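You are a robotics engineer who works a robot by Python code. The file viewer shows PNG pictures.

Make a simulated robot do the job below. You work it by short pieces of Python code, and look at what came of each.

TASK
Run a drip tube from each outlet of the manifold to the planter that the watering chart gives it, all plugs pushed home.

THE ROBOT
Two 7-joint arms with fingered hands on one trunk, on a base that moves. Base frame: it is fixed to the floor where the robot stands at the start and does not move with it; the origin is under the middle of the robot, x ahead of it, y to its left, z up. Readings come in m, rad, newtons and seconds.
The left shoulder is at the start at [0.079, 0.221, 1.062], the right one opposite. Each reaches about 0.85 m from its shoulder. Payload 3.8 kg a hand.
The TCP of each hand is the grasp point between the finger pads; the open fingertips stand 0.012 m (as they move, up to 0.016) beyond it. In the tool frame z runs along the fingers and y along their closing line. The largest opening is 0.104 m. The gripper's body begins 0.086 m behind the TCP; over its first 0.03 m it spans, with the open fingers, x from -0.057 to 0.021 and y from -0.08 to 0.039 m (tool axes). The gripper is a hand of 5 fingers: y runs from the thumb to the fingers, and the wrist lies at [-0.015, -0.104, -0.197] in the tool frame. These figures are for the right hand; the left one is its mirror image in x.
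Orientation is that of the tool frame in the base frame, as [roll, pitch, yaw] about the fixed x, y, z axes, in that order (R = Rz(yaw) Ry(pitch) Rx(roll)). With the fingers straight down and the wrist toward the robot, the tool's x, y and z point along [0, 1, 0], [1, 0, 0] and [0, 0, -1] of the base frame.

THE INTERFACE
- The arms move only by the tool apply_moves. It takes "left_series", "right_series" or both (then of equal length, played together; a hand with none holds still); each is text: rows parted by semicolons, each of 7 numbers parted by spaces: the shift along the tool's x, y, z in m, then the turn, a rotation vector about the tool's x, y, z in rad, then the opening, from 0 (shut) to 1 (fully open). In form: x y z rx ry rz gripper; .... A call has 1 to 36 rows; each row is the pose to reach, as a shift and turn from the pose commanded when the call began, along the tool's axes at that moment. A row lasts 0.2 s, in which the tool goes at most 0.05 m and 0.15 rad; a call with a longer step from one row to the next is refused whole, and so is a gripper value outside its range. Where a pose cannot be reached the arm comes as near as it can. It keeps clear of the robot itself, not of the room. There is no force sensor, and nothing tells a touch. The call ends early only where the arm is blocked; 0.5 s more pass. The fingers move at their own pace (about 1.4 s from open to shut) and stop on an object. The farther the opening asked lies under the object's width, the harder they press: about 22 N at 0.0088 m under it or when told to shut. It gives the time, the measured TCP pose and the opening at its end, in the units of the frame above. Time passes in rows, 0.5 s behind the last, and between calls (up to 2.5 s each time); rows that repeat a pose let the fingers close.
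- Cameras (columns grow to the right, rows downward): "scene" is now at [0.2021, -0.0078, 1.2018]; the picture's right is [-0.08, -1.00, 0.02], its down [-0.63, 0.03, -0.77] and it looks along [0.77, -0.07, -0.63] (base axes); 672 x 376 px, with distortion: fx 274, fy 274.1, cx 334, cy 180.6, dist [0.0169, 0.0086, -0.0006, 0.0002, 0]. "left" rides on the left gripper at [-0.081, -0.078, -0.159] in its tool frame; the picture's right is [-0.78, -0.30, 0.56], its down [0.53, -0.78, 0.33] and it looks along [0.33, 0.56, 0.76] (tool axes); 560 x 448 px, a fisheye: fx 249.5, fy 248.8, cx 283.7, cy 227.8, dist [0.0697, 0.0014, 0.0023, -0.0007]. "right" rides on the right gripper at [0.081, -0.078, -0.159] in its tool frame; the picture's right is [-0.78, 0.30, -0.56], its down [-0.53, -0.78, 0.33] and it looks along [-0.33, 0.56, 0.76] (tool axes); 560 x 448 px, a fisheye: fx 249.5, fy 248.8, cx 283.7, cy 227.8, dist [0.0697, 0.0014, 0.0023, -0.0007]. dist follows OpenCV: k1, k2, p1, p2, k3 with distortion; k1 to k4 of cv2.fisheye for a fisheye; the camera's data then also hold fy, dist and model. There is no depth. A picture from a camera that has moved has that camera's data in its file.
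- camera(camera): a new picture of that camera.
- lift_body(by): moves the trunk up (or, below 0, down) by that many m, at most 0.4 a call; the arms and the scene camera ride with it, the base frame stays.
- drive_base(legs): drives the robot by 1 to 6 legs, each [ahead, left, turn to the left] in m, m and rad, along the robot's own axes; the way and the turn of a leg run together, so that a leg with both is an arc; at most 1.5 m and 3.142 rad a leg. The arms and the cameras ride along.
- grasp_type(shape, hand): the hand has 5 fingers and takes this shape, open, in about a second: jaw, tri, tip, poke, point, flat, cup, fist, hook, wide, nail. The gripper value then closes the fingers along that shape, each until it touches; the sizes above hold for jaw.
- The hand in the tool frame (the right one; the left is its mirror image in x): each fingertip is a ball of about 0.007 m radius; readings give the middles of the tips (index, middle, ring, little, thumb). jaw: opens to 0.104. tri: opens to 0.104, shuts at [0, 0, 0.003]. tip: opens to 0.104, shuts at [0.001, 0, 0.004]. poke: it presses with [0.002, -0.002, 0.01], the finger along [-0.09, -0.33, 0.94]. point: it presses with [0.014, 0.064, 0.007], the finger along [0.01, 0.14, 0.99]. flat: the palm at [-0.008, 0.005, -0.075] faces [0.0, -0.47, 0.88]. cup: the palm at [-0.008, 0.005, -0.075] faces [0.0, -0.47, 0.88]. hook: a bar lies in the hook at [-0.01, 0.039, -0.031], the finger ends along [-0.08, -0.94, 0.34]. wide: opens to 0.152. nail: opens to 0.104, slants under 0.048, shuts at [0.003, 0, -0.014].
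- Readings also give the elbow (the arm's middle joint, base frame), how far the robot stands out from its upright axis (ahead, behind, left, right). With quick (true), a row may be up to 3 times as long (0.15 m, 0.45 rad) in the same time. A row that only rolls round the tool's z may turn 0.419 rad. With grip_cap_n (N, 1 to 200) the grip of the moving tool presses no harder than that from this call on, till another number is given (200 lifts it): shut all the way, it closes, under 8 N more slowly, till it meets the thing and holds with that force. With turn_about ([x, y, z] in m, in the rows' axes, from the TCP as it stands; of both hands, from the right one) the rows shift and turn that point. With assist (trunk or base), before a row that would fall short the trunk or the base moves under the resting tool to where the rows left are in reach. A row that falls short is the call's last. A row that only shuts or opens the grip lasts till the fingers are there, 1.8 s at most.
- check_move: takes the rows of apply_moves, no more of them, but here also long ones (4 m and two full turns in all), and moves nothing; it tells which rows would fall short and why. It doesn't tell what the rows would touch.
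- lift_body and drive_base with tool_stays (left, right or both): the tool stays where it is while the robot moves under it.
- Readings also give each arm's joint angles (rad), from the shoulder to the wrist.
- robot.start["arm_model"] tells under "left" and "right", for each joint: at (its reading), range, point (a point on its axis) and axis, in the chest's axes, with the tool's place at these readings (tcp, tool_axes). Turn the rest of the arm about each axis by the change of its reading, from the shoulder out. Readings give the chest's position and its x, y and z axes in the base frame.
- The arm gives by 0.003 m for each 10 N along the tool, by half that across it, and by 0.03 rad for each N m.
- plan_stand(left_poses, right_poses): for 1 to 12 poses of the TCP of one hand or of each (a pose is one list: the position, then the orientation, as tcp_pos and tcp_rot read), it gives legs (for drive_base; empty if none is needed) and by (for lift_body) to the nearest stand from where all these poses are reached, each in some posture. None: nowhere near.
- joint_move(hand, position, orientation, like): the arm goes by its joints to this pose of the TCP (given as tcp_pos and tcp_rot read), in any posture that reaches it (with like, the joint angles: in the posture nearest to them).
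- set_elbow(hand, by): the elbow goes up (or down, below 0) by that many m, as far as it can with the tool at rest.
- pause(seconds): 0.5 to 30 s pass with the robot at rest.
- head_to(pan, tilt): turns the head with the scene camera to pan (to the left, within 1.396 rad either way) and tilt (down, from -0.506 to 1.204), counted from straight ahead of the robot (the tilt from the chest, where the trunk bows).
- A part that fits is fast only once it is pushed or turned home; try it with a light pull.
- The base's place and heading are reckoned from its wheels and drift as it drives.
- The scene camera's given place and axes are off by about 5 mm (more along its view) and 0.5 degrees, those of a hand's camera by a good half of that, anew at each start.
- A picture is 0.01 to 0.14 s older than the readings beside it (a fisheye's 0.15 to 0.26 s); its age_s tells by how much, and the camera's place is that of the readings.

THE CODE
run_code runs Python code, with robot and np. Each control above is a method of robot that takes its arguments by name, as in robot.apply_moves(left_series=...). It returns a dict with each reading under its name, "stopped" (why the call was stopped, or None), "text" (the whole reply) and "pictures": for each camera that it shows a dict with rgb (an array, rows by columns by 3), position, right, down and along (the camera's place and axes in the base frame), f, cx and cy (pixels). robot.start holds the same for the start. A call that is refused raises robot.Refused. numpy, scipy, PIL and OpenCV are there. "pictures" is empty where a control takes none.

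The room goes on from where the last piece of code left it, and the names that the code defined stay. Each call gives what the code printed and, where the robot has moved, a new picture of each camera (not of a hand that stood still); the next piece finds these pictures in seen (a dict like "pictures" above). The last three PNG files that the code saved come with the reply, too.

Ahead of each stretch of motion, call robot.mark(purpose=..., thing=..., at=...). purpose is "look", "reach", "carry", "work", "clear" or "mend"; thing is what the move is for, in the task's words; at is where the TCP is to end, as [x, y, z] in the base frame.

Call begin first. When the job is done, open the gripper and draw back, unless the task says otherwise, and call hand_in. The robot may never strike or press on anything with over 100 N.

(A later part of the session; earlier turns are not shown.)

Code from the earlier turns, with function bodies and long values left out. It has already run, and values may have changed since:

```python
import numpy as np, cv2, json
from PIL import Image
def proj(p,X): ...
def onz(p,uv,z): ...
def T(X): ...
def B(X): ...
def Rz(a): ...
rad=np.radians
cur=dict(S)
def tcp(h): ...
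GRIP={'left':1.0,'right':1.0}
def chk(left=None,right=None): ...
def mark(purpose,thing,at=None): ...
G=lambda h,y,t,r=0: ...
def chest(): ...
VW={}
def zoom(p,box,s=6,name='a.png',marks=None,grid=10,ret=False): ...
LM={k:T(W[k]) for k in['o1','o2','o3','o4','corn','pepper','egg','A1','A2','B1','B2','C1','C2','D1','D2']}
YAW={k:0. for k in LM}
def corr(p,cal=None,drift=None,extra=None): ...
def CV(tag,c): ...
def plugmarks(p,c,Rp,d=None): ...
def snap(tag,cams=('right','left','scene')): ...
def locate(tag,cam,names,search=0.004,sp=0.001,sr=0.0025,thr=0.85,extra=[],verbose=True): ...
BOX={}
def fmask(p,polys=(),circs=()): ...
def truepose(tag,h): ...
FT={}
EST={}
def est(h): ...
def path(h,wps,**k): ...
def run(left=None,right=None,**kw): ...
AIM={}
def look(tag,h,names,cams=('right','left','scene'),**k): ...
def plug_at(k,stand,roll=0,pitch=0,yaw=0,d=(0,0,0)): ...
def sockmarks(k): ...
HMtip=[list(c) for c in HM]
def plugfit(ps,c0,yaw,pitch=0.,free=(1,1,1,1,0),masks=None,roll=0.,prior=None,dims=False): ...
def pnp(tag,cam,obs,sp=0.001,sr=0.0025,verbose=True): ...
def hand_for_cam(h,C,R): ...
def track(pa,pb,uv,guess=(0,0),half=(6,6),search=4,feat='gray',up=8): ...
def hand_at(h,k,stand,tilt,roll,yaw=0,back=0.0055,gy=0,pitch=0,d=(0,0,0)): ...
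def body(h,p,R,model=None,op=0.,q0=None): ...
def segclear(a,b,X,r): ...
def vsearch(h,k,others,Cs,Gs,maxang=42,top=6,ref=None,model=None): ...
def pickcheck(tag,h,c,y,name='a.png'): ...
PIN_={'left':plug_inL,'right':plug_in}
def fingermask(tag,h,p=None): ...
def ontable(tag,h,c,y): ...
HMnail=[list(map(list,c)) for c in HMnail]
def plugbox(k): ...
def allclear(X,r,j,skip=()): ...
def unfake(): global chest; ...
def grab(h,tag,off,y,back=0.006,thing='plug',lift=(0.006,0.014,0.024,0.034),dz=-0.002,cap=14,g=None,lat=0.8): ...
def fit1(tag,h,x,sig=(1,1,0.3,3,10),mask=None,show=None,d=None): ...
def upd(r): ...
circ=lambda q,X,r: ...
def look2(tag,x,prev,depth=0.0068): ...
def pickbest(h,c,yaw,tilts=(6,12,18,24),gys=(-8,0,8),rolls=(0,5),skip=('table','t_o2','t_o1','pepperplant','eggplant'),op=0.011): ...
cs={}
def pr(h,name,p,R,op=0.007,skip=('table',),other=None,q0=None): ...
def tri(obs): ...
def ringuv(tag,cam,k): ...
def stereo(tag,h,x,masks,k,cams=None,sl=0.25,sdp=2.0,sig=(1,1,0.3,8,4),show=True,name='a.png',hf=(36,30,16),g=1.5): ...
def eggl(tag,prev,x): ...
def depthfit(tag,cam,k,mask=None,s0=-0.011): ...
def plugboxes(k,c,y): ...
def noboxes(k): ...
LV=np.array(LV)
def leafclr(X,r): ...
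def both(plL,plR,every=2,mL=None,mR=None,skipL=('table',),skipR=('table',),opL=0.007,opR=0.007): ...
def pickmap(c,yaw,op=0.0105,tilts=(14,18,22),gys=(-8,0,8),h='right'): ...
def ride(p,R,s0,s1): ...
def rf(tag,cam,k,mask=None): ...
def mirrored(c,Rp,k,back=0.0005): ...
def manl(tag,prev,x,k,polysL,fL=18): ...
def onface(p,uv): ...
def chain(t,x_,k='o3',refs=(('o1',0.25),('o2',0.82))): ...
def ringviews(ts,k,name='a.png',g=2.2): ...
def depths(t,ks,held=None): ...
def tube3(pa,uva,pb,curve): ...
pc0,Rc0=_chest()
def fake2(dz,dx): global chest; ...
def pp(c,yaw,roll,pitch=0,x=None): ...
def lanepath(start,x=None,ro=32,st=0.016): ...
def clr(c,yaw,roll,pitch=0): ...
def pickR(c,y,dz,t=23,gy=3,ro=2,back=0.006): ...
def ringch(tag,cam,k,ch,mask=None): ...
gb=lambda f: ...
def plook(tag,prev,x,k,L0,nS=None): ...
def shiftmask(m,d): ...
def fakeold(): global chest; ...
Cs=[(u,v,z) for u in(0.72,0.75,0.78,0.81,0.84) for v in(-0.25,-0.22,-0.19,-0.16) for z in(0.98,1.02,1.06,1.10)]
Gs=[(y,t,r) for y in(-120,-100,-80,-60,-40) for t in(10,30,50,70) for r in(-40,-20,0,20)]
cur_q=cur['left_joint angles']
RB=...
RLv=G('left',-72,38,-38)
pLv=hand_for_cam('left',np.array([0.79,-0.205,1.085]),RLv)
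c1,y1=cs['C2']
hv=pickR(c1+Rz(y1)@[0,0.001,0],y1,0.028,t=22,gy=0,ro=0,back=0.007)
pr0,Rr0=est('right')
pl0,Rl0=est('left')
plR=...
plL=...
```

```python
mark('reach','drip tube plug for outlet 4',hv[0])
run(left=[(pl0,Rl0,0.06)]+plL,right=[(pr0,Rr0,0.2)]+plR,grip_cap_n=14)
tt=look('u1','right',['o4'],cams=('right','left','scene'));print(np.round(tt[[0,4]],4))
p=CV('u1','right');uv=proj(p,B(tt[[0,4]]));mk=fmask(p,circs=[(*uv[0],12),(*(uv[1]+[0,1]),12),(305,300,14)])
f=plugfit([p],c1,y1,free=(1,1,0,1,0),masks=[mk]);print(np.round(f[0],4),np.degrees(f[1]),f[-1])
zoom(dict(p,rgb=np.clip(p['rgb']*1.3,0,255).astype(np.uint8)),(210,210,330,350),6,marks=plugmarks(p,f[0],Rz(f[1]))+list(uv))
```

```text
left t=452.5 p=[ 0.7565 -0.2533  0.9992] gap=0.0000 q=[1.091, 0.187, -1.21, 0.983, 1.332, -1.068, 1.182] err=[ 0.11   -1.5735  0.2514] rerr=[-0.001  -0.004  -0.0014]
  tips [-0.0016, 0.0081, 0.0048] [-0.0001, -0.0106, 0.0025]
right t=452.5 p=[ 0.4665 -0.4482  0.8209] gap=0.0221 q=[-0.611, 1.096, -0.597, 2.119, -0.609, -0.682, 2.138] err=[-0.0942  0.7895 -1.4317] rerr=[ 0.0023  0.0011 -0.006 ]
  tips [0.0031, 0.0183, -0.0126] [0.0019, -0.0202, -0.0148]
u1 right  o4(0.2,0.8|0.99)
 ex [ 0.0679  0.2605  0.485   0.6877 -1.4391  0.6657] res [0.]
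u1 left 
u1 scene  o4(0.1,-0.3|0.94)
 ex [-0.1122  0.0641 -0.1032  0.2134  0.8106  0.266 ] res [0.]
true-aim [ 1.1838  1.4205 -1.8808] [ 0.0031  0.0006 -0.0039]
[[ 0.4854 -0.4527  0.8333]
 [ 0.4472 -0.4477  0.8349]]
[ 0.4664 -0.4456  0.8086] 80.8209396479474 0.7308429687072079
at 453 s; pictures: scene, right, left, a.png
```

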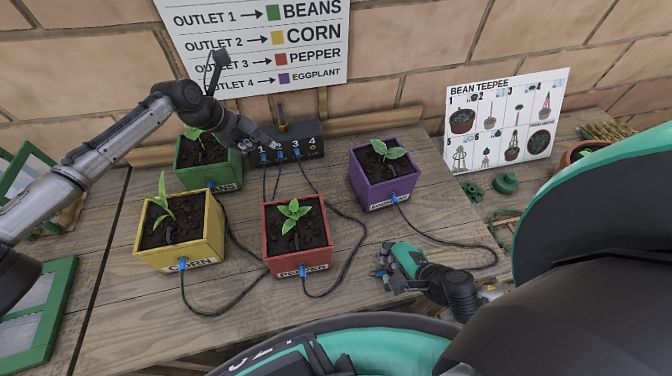

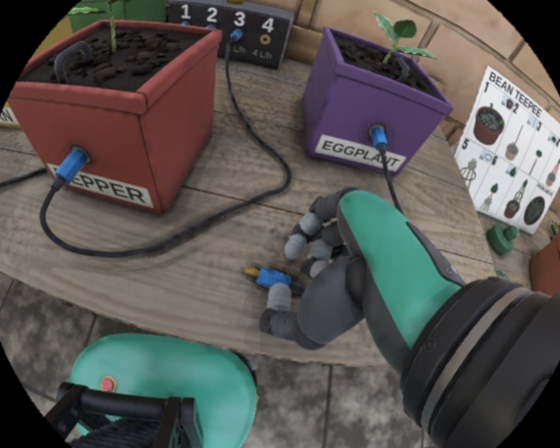

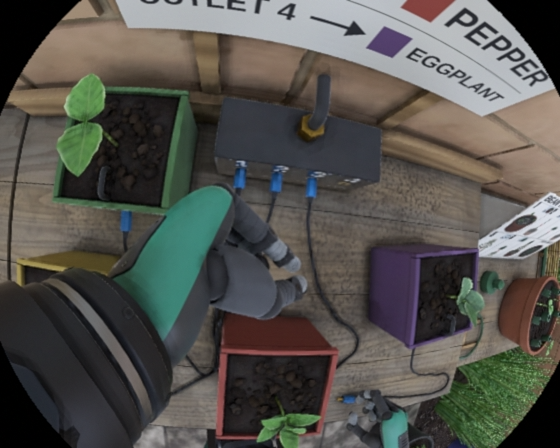

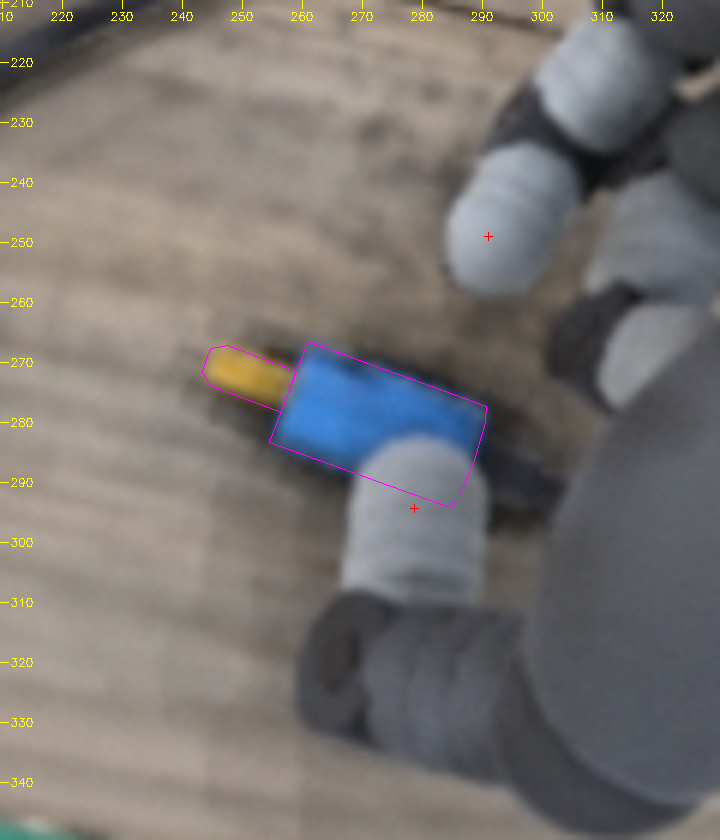

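```python
a,b=CV('s5','scene'),CV('u1','scene')
for uv in((265,203),(323,191),(338,241),(272,256)):
    X=onz(a,uv,0.925);d,qq=track(a,b,np.array(uv,float),guess=np.array([-3.,3]),half=(5,5),search=6);print(np.round(T(X),3),np.round(T(onz(b,np.array(uv)+d,0.925))-T(X),4),round(qq,2))
Image.fromarray(np.hstack([zoom(x,(245,175,355,305),7,ret=True) for x in(a,b)])).save('a.png')
zoom(CV('u1','right'),(20,110,130,220),8,name='b.png')
print(np.round(T(cur['left_elbow']),3))
X,r,j,q,e=body('left',*tcp('left'),HMtip,0);print(allclear(X-[0,0,0.1],r,j,skip=('pepperplant',))[:3],leafclr(X-[0,0,0.1],r))
```

```text
[ 0.646 -0.213  0.925] [-0.0019  0.0093  0.    ] 0.77
[ 0.648 -0.35   0.925] [-0.01    0.0101  0.    ] 0.77
[ 0.517 -0.354  0.925] [-0.0081  0.0165  0.    ] 0.84
[ 0.516 -0.217  0.925] [-0.0012  0.0154  0.    ] 0.73
[0.431 0.022 1.214]
[(0.0237, 'beansrim', 'little'), (0.0267, 't_o2', 'index'), (0.029, 'beans', 'little')] 0.132
at 453 s; pictures: a.png, b.png
```

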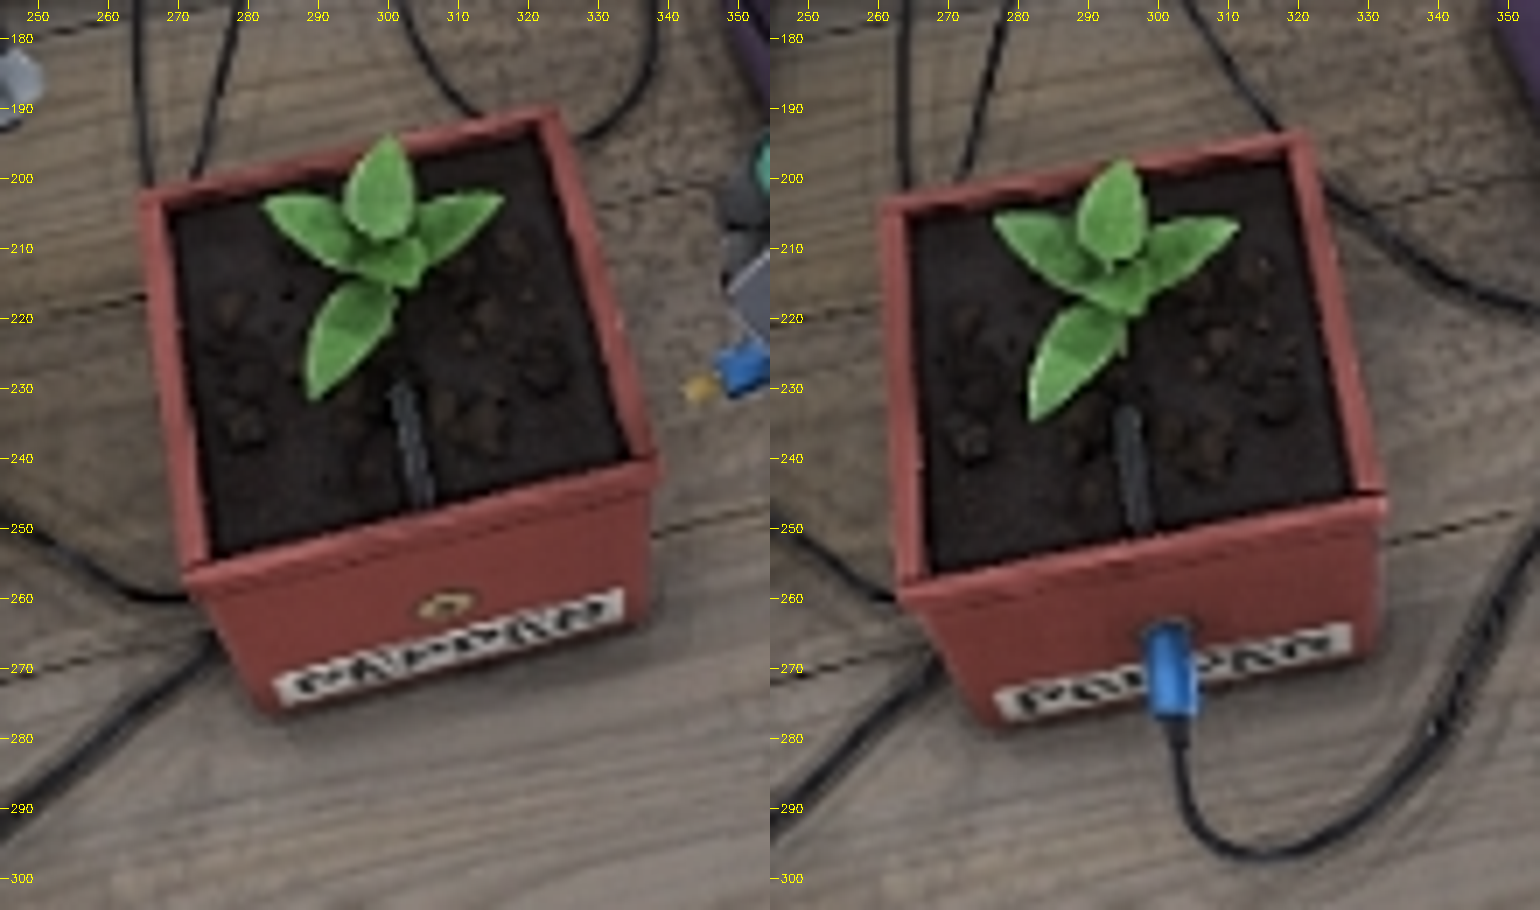

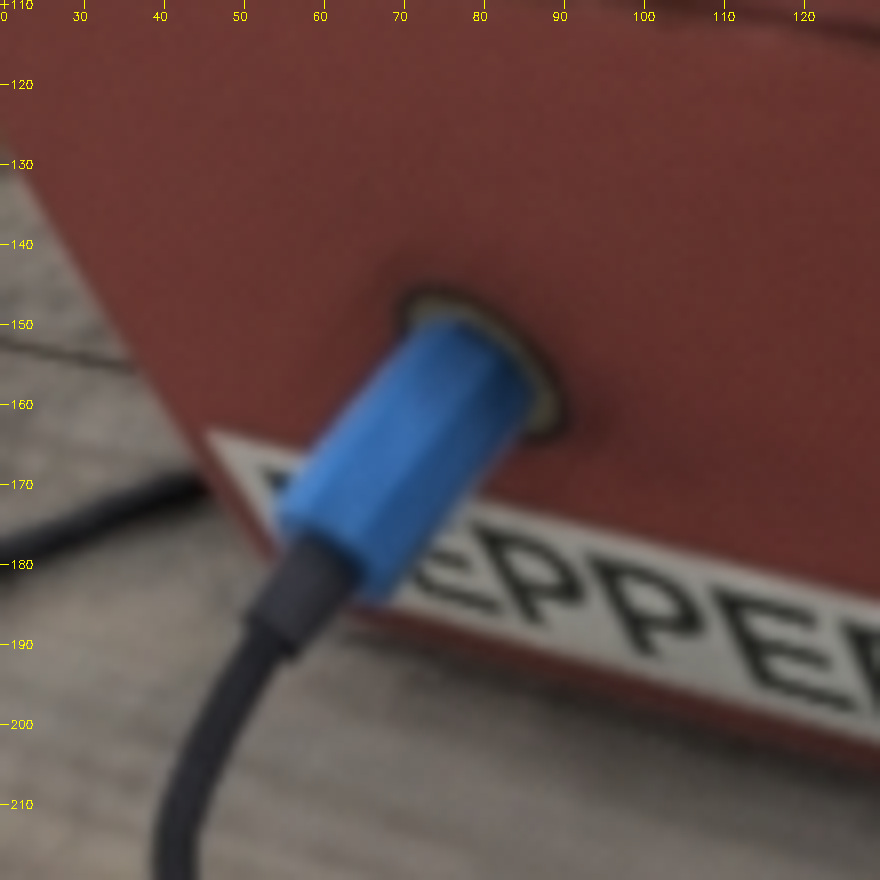

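```python
dp=np.array([-0.0053,0.0128,0])
for kk in('pepper','pepperrim','pepperplant'): BOX[kk]=(BOX[kk][0]+dp,BOX[kk][1],rad(-2))
LV[:25,:3]+=dp;LM['pepper0']=LM['pepper'].copy();LM['pepper']=LM['pepper']+[-0.005,0.016,0];YAW['pepper']=rad(-2);BOX['p_pep']=plugbox('pepper')
c1,y1=f[:2]
pk=pickR(c1+Rz(y1)@[0,0.0015,0],y1,0.002,t=22,gy=0,ro=0.5,back=0.008)
mark('reach','drip tube plug for outlet 4',pk[0])
run(right=path('right',[(pk[0]+[0,0,0.012],pk[1],0.22),(pk[0],pk[1],0.22)],n=3,smooth=0.005))
c1,y1,off=pickcheck('u2','right',c1,y1)
locate('u2','right',['o4']);TPt=truepose('u2','right');tt=TPt[0]+FT['u2']['right']@TPt[1].T
f=plugfit([CV('u2','right')],c1,y1,free=(1,1,0,1,0),masks=[fingermask('u2','right')]);off=Rz(y1).T@(tt[[0,4]].mean(0)-f[0]);print(np.round(off*1000,1),tt[[0,4],2])
```

```text
right t=455.0 p=[ 0.4616 -0.4499  0.7975] gap=0.0221 q=[-0.593, 1.04, -0.613, 2.032, -0.651, -0.618, 2.138] err=[-3.658   0.1781  1.1782] rerr=[ 0.003  -0.0003 -0.0003]
  tips [0.0031, 0.0183, -0.0126] [0.0019, -0.0202, -0.0148]
plug moved [-2.276  -0.3212  0.    ] yaw 78.97324748543993 pinch-plug (along,left,up) [-7.3  2.5  2.5] tips z [0.8102 0.8121]
u2 right  o4(0.1,1.2|0.99)
 ex [ 0.0935  0.2854  0.735   0.903  -2.2096  0.7145] res [0.1]
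[-7.4  2.5  2.5] [0.8101 0.812 ]
at 455 s; pictures: scene, right, a.png
```

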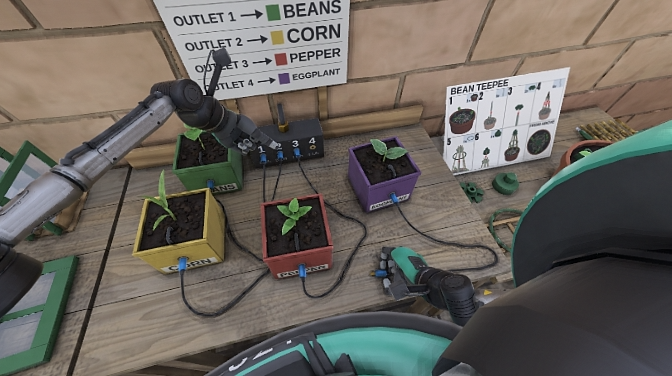

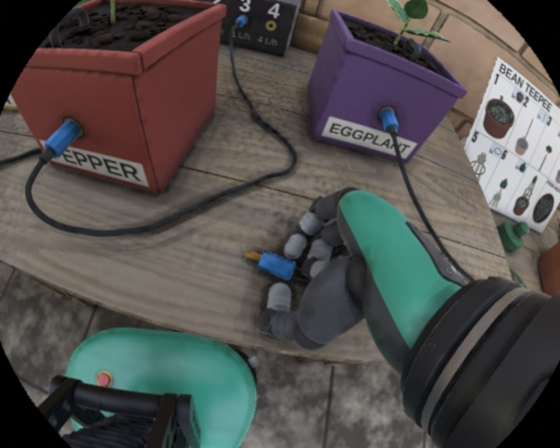

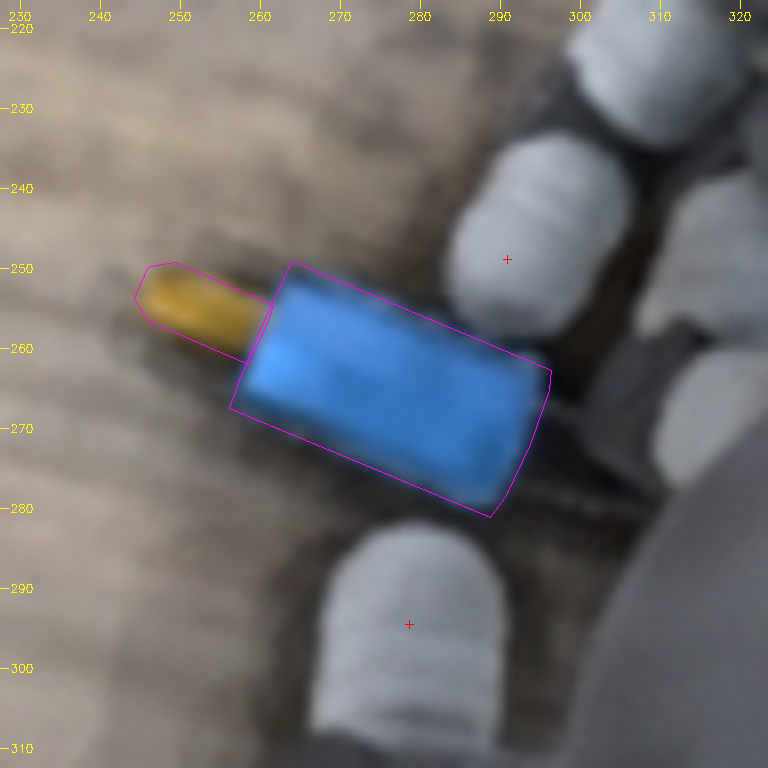

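```python
grab('right','u3',off,y1,back=0.006,thing='drip tube plug for outlet 4',dz=-0.0022,lift=(0.006,0.014,0.024),lat=0.7)
for t in('u3g','u3l'): locate(t,'right',['o4'])
xg=ontable('u3g','right',c1,y1);print('on table',np.round(xg,1))
xE,cst=fit1('u3l','right',xg,show='a.png');print('lifted',np.round(xE,1),cst,cur['right_finger_gap'])
xE_=xE.copy();xE_[3]=-21;xE_[4]=-2.5
EST['right']=truepose('u3l','right')
W=[pp((0.50,-0.43,0.885),66,3,0,x=xE_),pp((0.565,-0.41,0.94),42,9,0,x=xE_),pp((0.64,-0.392,0.957),22,14,0,x=xE_),pp((0.70,-0.378,0.957),10,21,0,x=xE_),pp((0.775,-0.362,0.957),2,29,0,x=xE_)]
plR=path('right',[(*w,0) for w in W],vmax=0.032,wmax=0.11,smooth=0.025);print(len(plR))
both([(*est('left'),0)]*len(plR),plR,every=2,mL=HMtip,opL=0,opR=0.001);chk(right=plR)
X,r,j,q,e=body('right',*plR[-1][:2],None,0.001,[0.5,0.2,-0.5,1.5,0.1,-1.6,2.4]);print([allclear(X-[0,0,z],r,j,skip=('table','eggplant','pepperplant'))[:2] for z in(0.05,0.1)])
```

```text
right t=457.6 p=[ 0.4641 -0.4493  0.7946] gap=0.0092 q=[-0.569, 1.04, -0.634, 2.023, -0.648, -0.621, 2.143] err=[-3.052  -0.2037  0.4782] rerr=[ 0.0011 -0.     -0.0013]
  tips [0.0038, 0.0106, -0.0144] [0.0024, -0.0139, -0.0148]
right t=459.1 p=[ 0.4643 -0.4484  0.8195] gap=0.0085 q=[-0.604, 1.112, -0.604, 2.114, -0.604, -0.667, 2.14] err=[-2.8791  0.6796  1.3782] rerr=[ 0.0011 -0.     -0.0013]
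  tips [0.0028, 0.01, -0.0138] [0.0018, -0.0126, -0.0166]
u3g right  o4(0.9,0.4|0.99)
 ex [-0.1571  0.5938  0.141   0.5721 -0.2768  1.8701] res [0.]
u3l right  o4(0.9,-0.3|0.99)
 ex [-0.2649  0.4835 -0.3183  0.128   1.1519  1.6554] res [0.]
on table [  6.4  -1.    0.3 -22.2  -1. ]
lifted [  6.   -0.9   0.2 -18.1  -2.8] 30.028409698241582 0.0085
17
0 L [ 0.756 -0.252  0.999] e0.000 (0.0735, 'beansplant', 'little') 0.14 | R [ 0.468 -0.447  0.824] e0.000 [-0.6  1.1 -0.6  2.1 -0.6 -0.7  2.1] (0.1104, 'p_egg', 'index') 0.183 gap 0.328
2 L [ 0.756 -0.252  0.999] e0.000 (0.0735, 'beansplant', 'little') 0.14 | R [ 0.49  -0.438  0.856] e0.000 [-0.5  1.1 -0.6  2.2 -0.4 -0.9  2.1] (0.0976, 'p_egg', 'index') 0.154 gap 0.302
4 L [ 0.756 -0.252  0.999] e0.000 (0.0735, 'beansplant', 'little') 0.14 | R [ 0.518 -0.428  0.887] e0.000 [-0.4  1.  -0.5  2.3 -0.2 -1.2  2. ] (0.0696, 'pepperrim', 'thumb') 0.127 gap 0.275
6 L [ 0.756 -0.252  0.999] e0.000 (0.0735, 'beansplant', 'little') 0.14 | R [ 0.549 -0.417  0.914] e0.000 [-0.3  0.8 -0.5  2.3 -0.1 -1.4  2. ] (0.0511, 'eggrim', 'index') 0.102 gap 0.234
8 L [ 0.756 -0.252  0.999] e0.000 (0.0735, 'beansplant', 'little') 0.14 | R [ 0.587 -0.406  0.931] e0.000 [-0.1  0.6 -0.5  2.2 -0.1 -1.6  2. ] (0.0332, 'eggrim', 'index') 0.065 gap 0.193
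10 L [ 0.756 -0.252  0.999] e0.000 (0.0735, 'beansplant', 'little') 0.14 | R [ 0.631 -0.394  0.941] e0.000 [ 0.   0.5 -0.5  2.1 -0.1 -1.7  2.1] (0.0315, 'eggrim', 'index') 0.053 gap 0.157
12 L [ 0.756 -0.252  0.999] e0.000 (0.0735, 'beansplant', 'little') 0.14 | R [ 0.682 -0.38   0.943] e0.000 [ 0.2  0.3 -0.4  1.9 -0.  -1.8  2.1] (0.0347, 'eggrim', 'index') 0.064 gap 0.112
14 L [ 0.756 -0.252  0.999] e0.000 (0.0735, 'beansplant', 'little') 0.14 | R [ 0.739 -0.365  0.943] e0.000 [ 0.3  0.2 -0.4  1.6 -0.  -1.7  2.2] (0.0363, 'eggrim', 'index') 0.058 gap 0.075
16 L [ 0.756 -0.252  0.999] e0.000 (0.0735, 'beansplant', 'little') 0.14 | R [ 0.771 -0.357  0.943] e0.000 [ 0.4  0.2 -0.3  1.5  0.  -1.7  2.2] (0.0382, 'eggrim', 'index') 0.064 gap 0.068
every row is in reach
right fingertips at the last pose, as now bent (base frame): [[0.828, -0.215, 0.952], [0.805, -0.226, 0.991], [0.786, -0.228, 0.992], [0.774, -0.23, 0.994], [0.823, -0.196, 0.964]]
[[(0.0224, 'eggrim', 'index'), (0.0262, 'egg', 'index')], [(0.0117, 't_o3', 'thumb'), (0.0229, 'egg', 'index')]]
at 462 s; pictures: scene, right, a.png
```

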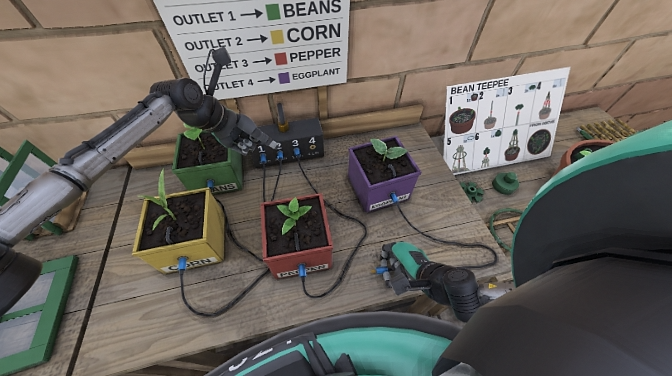

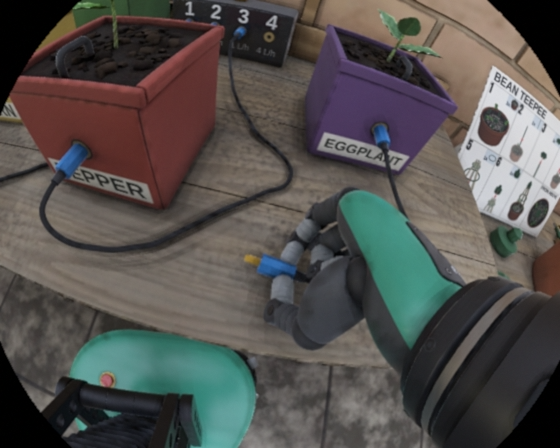

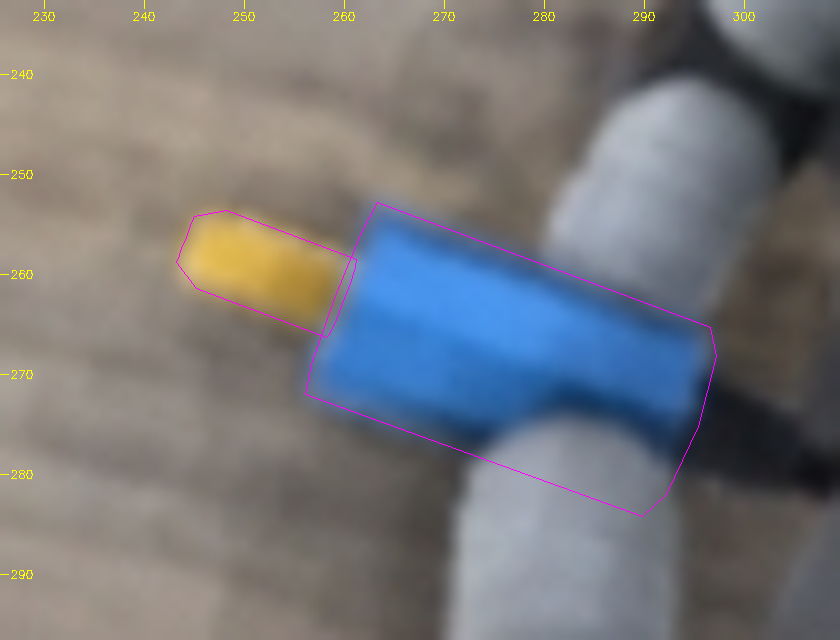

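```python
xE_[2]=1.5
W[-1]=pp((0.815,-0.360,0.956),0,30,0,x=xE_)
plR=path('right',[(*w,0) for w in W],vmax=0.032,wmax=0.11,smooth=0.025)
mark('carry','drip tube plug to outlet 4',W[-1][0]-[0,0,0.1])
run(right=plR)
snap('u4');FT['u4']={x:np.array(cur[x+'_fingertips']) for x in('left','right')}
for c in('right','left'): locate('u4',c,['o4'])
xE,cst=fit1('u4','right',xE);c,Rp=PIN_['right'](truepose('u4','right'),xE);print(np.round(xE,1),cst,np.round((c+0.025*Rp[:,0]-LM['o4'])*1000,1))
Image.fromarray(zoom(VW['u4']['scene'],(240,110,520,310),6,ret=True)).save('a.png')
for h,m_ in(('left',HMtip),('right',HMnail)):
    X,r,j,q,e=body(h,*truepose('u4',h),m_,0.001);print(h,allclear(X-[0,0,0.1],r,j,skip=('pepperplant','eggplant'))[:3],leafclr(X-[0,0,0.1],r))
```

```text
right t=466.3 p=[ 0.8105 -0.3561  0.9438] gap=0.0079 q=[0.585, 0.222, -0.422, 1.311, 0.136, -1.618, 2.299] err=[-0.5032 -0.5937  0.1359] rerr=[-0.0044  0.0002  0.0033]
  tips [0.0038, 0.0102, -0.0144] [0.0028, -0.0127, -0.015]
u4 right 
u4 left 
[  6.6  -1.    0.3 -17.5  -1.2] 31.58731987045646 [-22.7  -2.9 104.4]
left [(0.0263, 'beansrim', 'little'), (0.0263, 't_o2', 'index'), (0.0292, 't_o1', 'middle')] 0.13
right [(0.0158, 't_o3', 'thumb'), (0.025, 'p_o3', 'thumb'), (0.0281, 'egg', 'middle')] 0.093
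at 467 s; pictures: scene, right, a.png
```

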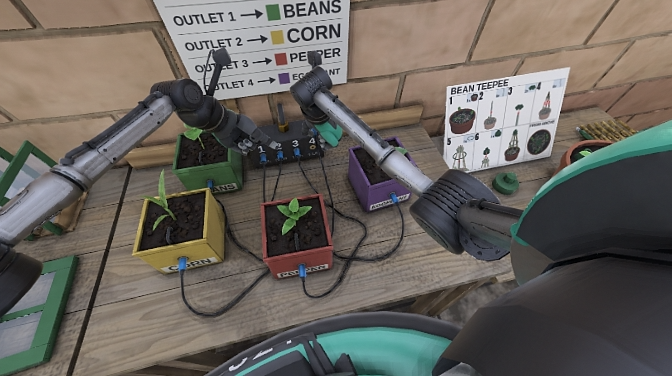

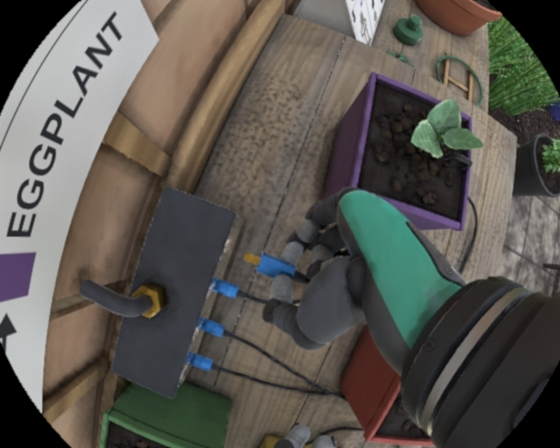

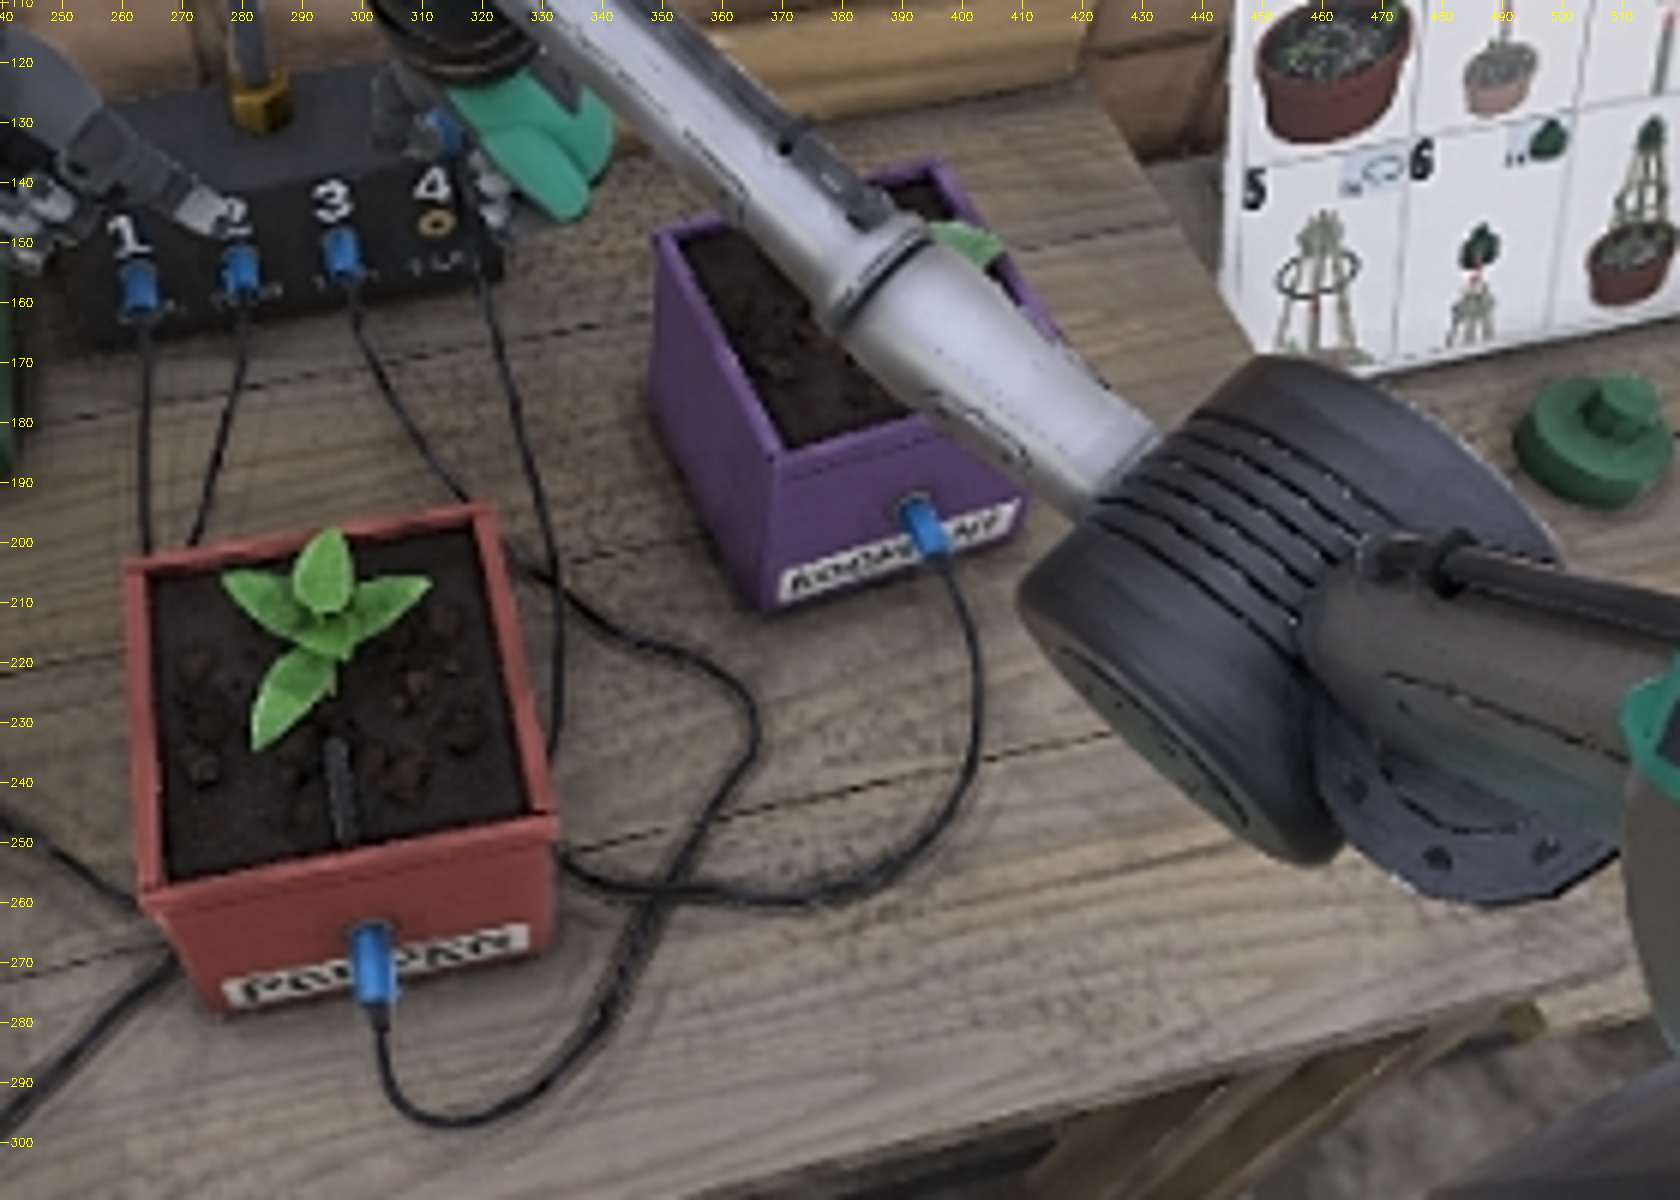

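```python
p,R=tcp('right');mark('carry','drip tube plug to outlet 4',p-[0,0,0.10])
r=upd(robot.lift_body(by=-0.10));EST.clear();AIM.clear()
print(tcp('right')[0],tcp('left')[0],cur['chest position'],cur['right_fingertips'][0],cur['right_fingertips'][4])
snap('v1');FT['v1']={x:np.array(cur[x+'_fingertips']) for x in('left','right')}
ims=[]
for cam,f_ in(('right',90),('left',45)):
    p=corr(VW['v1'][cam],extra=np.zeros(6));u=np.round(proj(p,B(LM['o4']-[0.008,0,0]))).astype(int)
    print(cam,u)
    ims.append(zoom(dict(p,rgb=np.clip(p['rgb']*1.6,0,255).astype(np.uint8)),(u[0]-f_,u[1]-f_,u[0]+f_,u[1]+f_),900//(2*f_),marks=sockmarks('o4')(p),ret=True))
Image.fromarray(np.hstack(ims)).save('b.png')
```

```text
[ 0.812  -0.3553  0.845 ] [ 0.7561 -0.2526  0.8992] [0.23896099913398514, -0.23024551645778063, 1.24] [0.0038, 0.0102, -0.0144] [0.0028, -0.0127, -0.015]
right [225 249]
left [381 177]
at 471 s; pictures: scene, right, left, b.png
```

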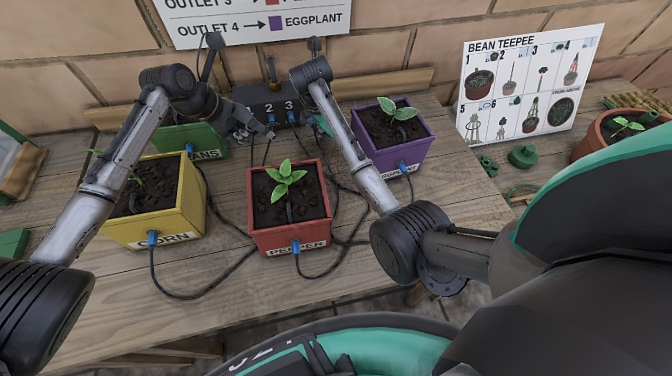

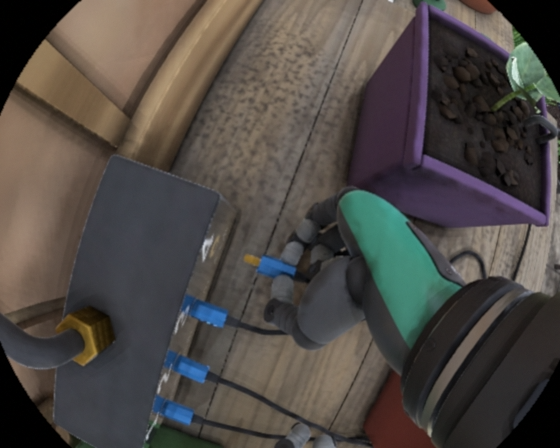

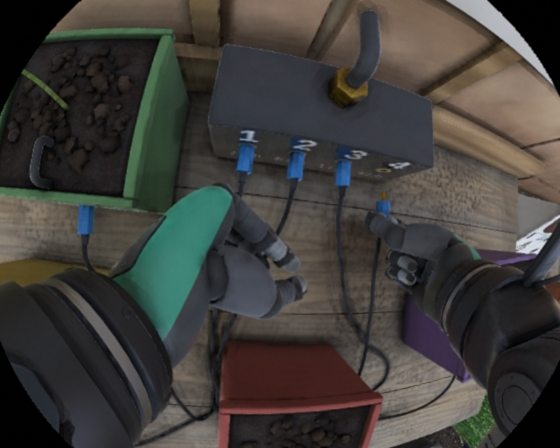

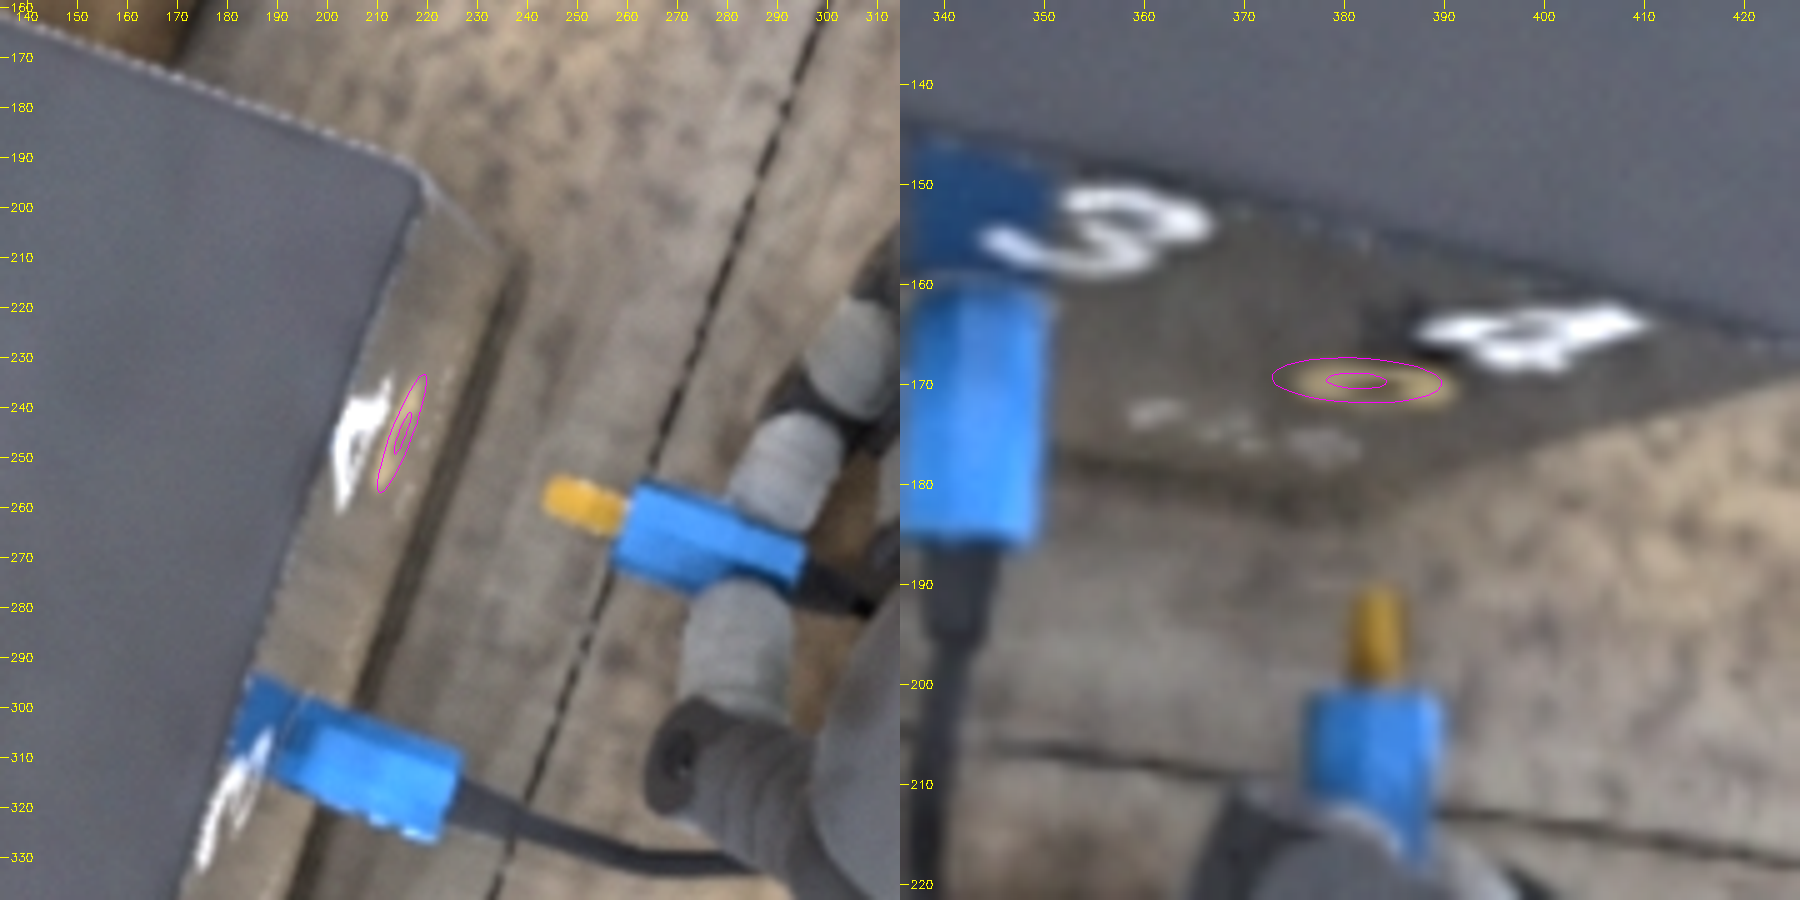

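```python
t='v1'
uL=ringuv(t,'left','o4')
yl=lambda f:2.0*((f[...,0]+f[...,1])/2-f[...,2])
uL2=ringch(t,'left','o4',yl)
p=corr(VW[t]['right'],extra=np.zeros(6));print(proj(p,B(LM['o4'])))
mk=p['rgb'][...,2]<110
uR=ringch(t,'right','o4',yl,mask=mk)
f=p['rgb'].astype(float);Y=np.clip(yl(f)*2.0-40,0,255).astype(np.uint8)
a=zoom(dict(p,rgb=np.dstack([Y]*3)),(195,225,235,265),22,ret=True);b=zoom(dict(p,rgb=np.clip(f*2,0,255).astype(np.uint8)),(195,225,235,265),22,ret=True)
Image.fromarray(np.hstack([a,b])).save('a.png')
```

```text
left [383.13 170.33] [383.16 170.23] 0.83
left ch [383.28 169.98] 0.91
[215.0401 245.1599]
right ch [213.73 245.84] 0.91
at 471 s; pictures: a.png
```

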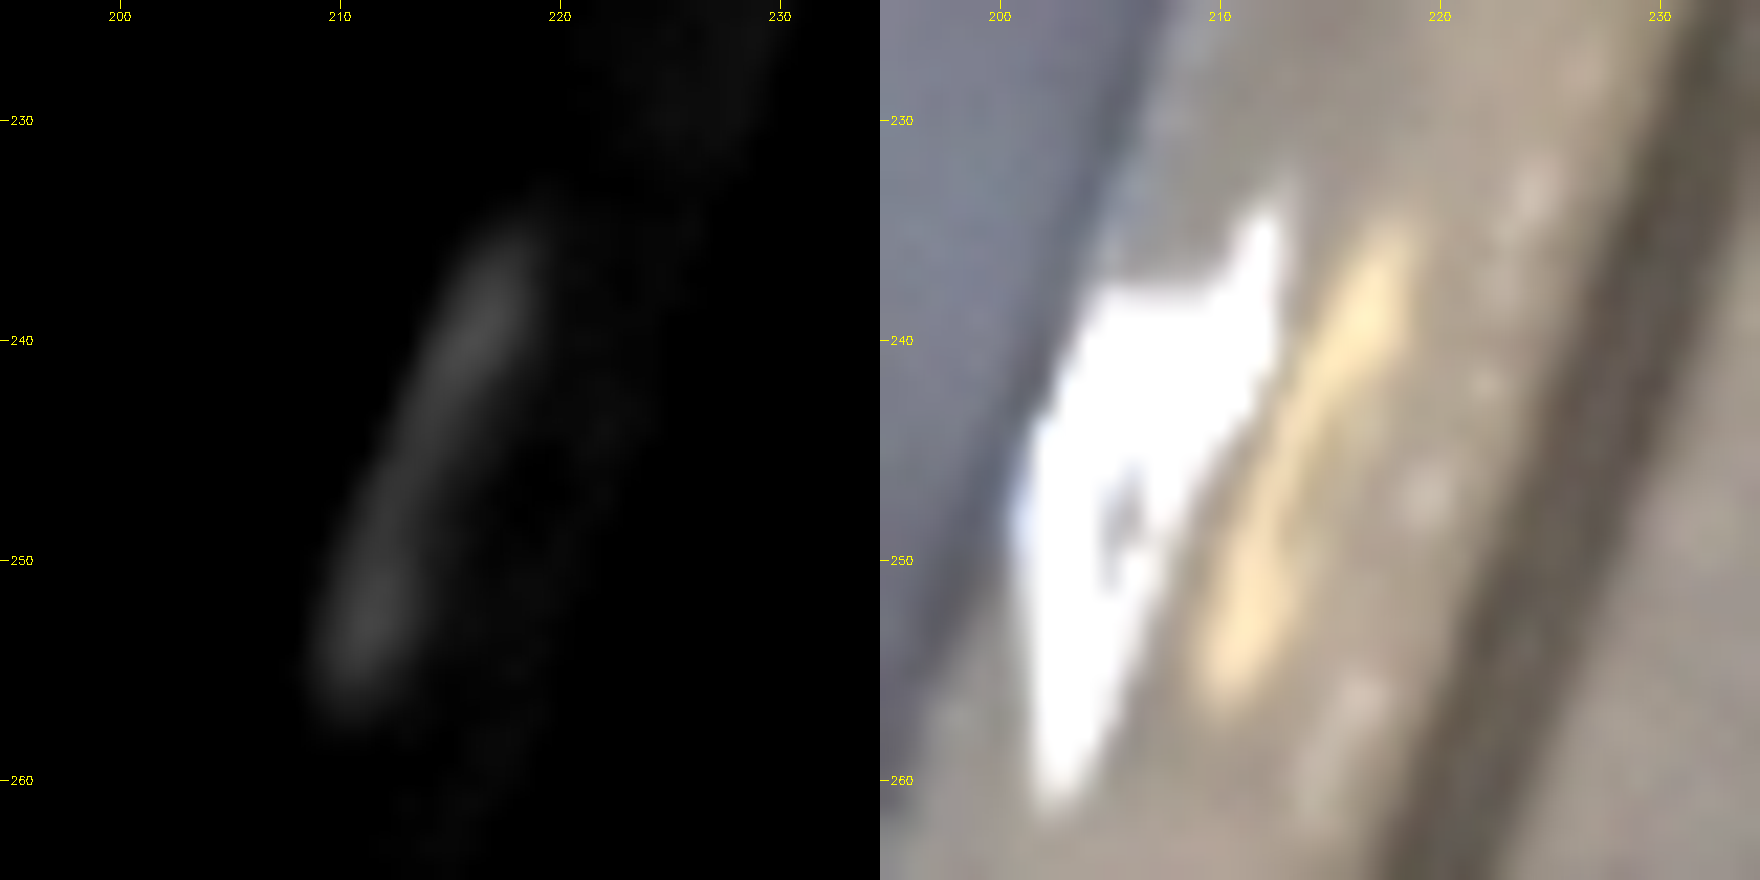

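```python
pnp(t,'left',[('o4',np.array([383.2,170.15]),0.15)],sp=0.0015,sr=0.003)
pnp(t,'right',[('o4',np.array([214.05,245.9]),0.2)],sp=0.0015,sr=0.003)
depths(t,['o1','o2','o3'])
pL=CV(t,'left')
for kk in('o1','o2','o3'):
    c,Rp=plug_at(kk,-0.0118);e=proj(pL,B(np.array([[0.866,v,0.854] for v in np.linspace(-0.17,-0.4,12)]+[[0.93,-0.4,0.897],[0.93,-0.17,0.897]])))
    f=plugfit([pL],c,0.,free=(1,1,0,1,0),masks=[fmask(pL,polys=[e])]);print('left',kk,np.round((f[0]-c)*1000,2),np.round(np.degrees(f[1]),1))
mR=fmask(CV(t,'right'),polys=[[(280,258),(283,245),(300,238),(305,250),(297,265),(290,265)],[(270,282),(275,275),(284,274),(293,279),(294,300),(270,300)]])
mL=fmask(pL,polys=[[(364,210),(372,210),(381,211),(385,214),(388,217),(392,217),(402,225),(364,230)]])
x,out=stereo(t,'right',xE,[mR,mL],'o4')
```

```text
v1 left ex [ 0.1239  1.129  -1.0227  2.3573  0.4761  1.5418] res [[-0.0, 0.0]]
v1 right ex [-0.387  -0.9241  0.4533  0.0465  0.0586 -0.1008] res [[0.0, 0.0]]
v1 o1 [12.1 -0.1] -0.5 o2 [11.7  1.3] -4.3 o3 [12.1 -0.4] -1.3
left o1 [ 1.61 -0.73  0.  ] -2.0
left o2 [ 1.46 -0.06  0.  ] -4.2
left o3 [ 1.33 -0.7   0.  ] -0.7
v1 x [  6.2  -0.8   0.2 -19.8  -2.6] d [ 0.6  0.2 -1.9] tip [-23.1  -0.4   2.4] ypr [-0.2 -1.  29.8] cost 52
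at 471 s; pictures: a.png
```

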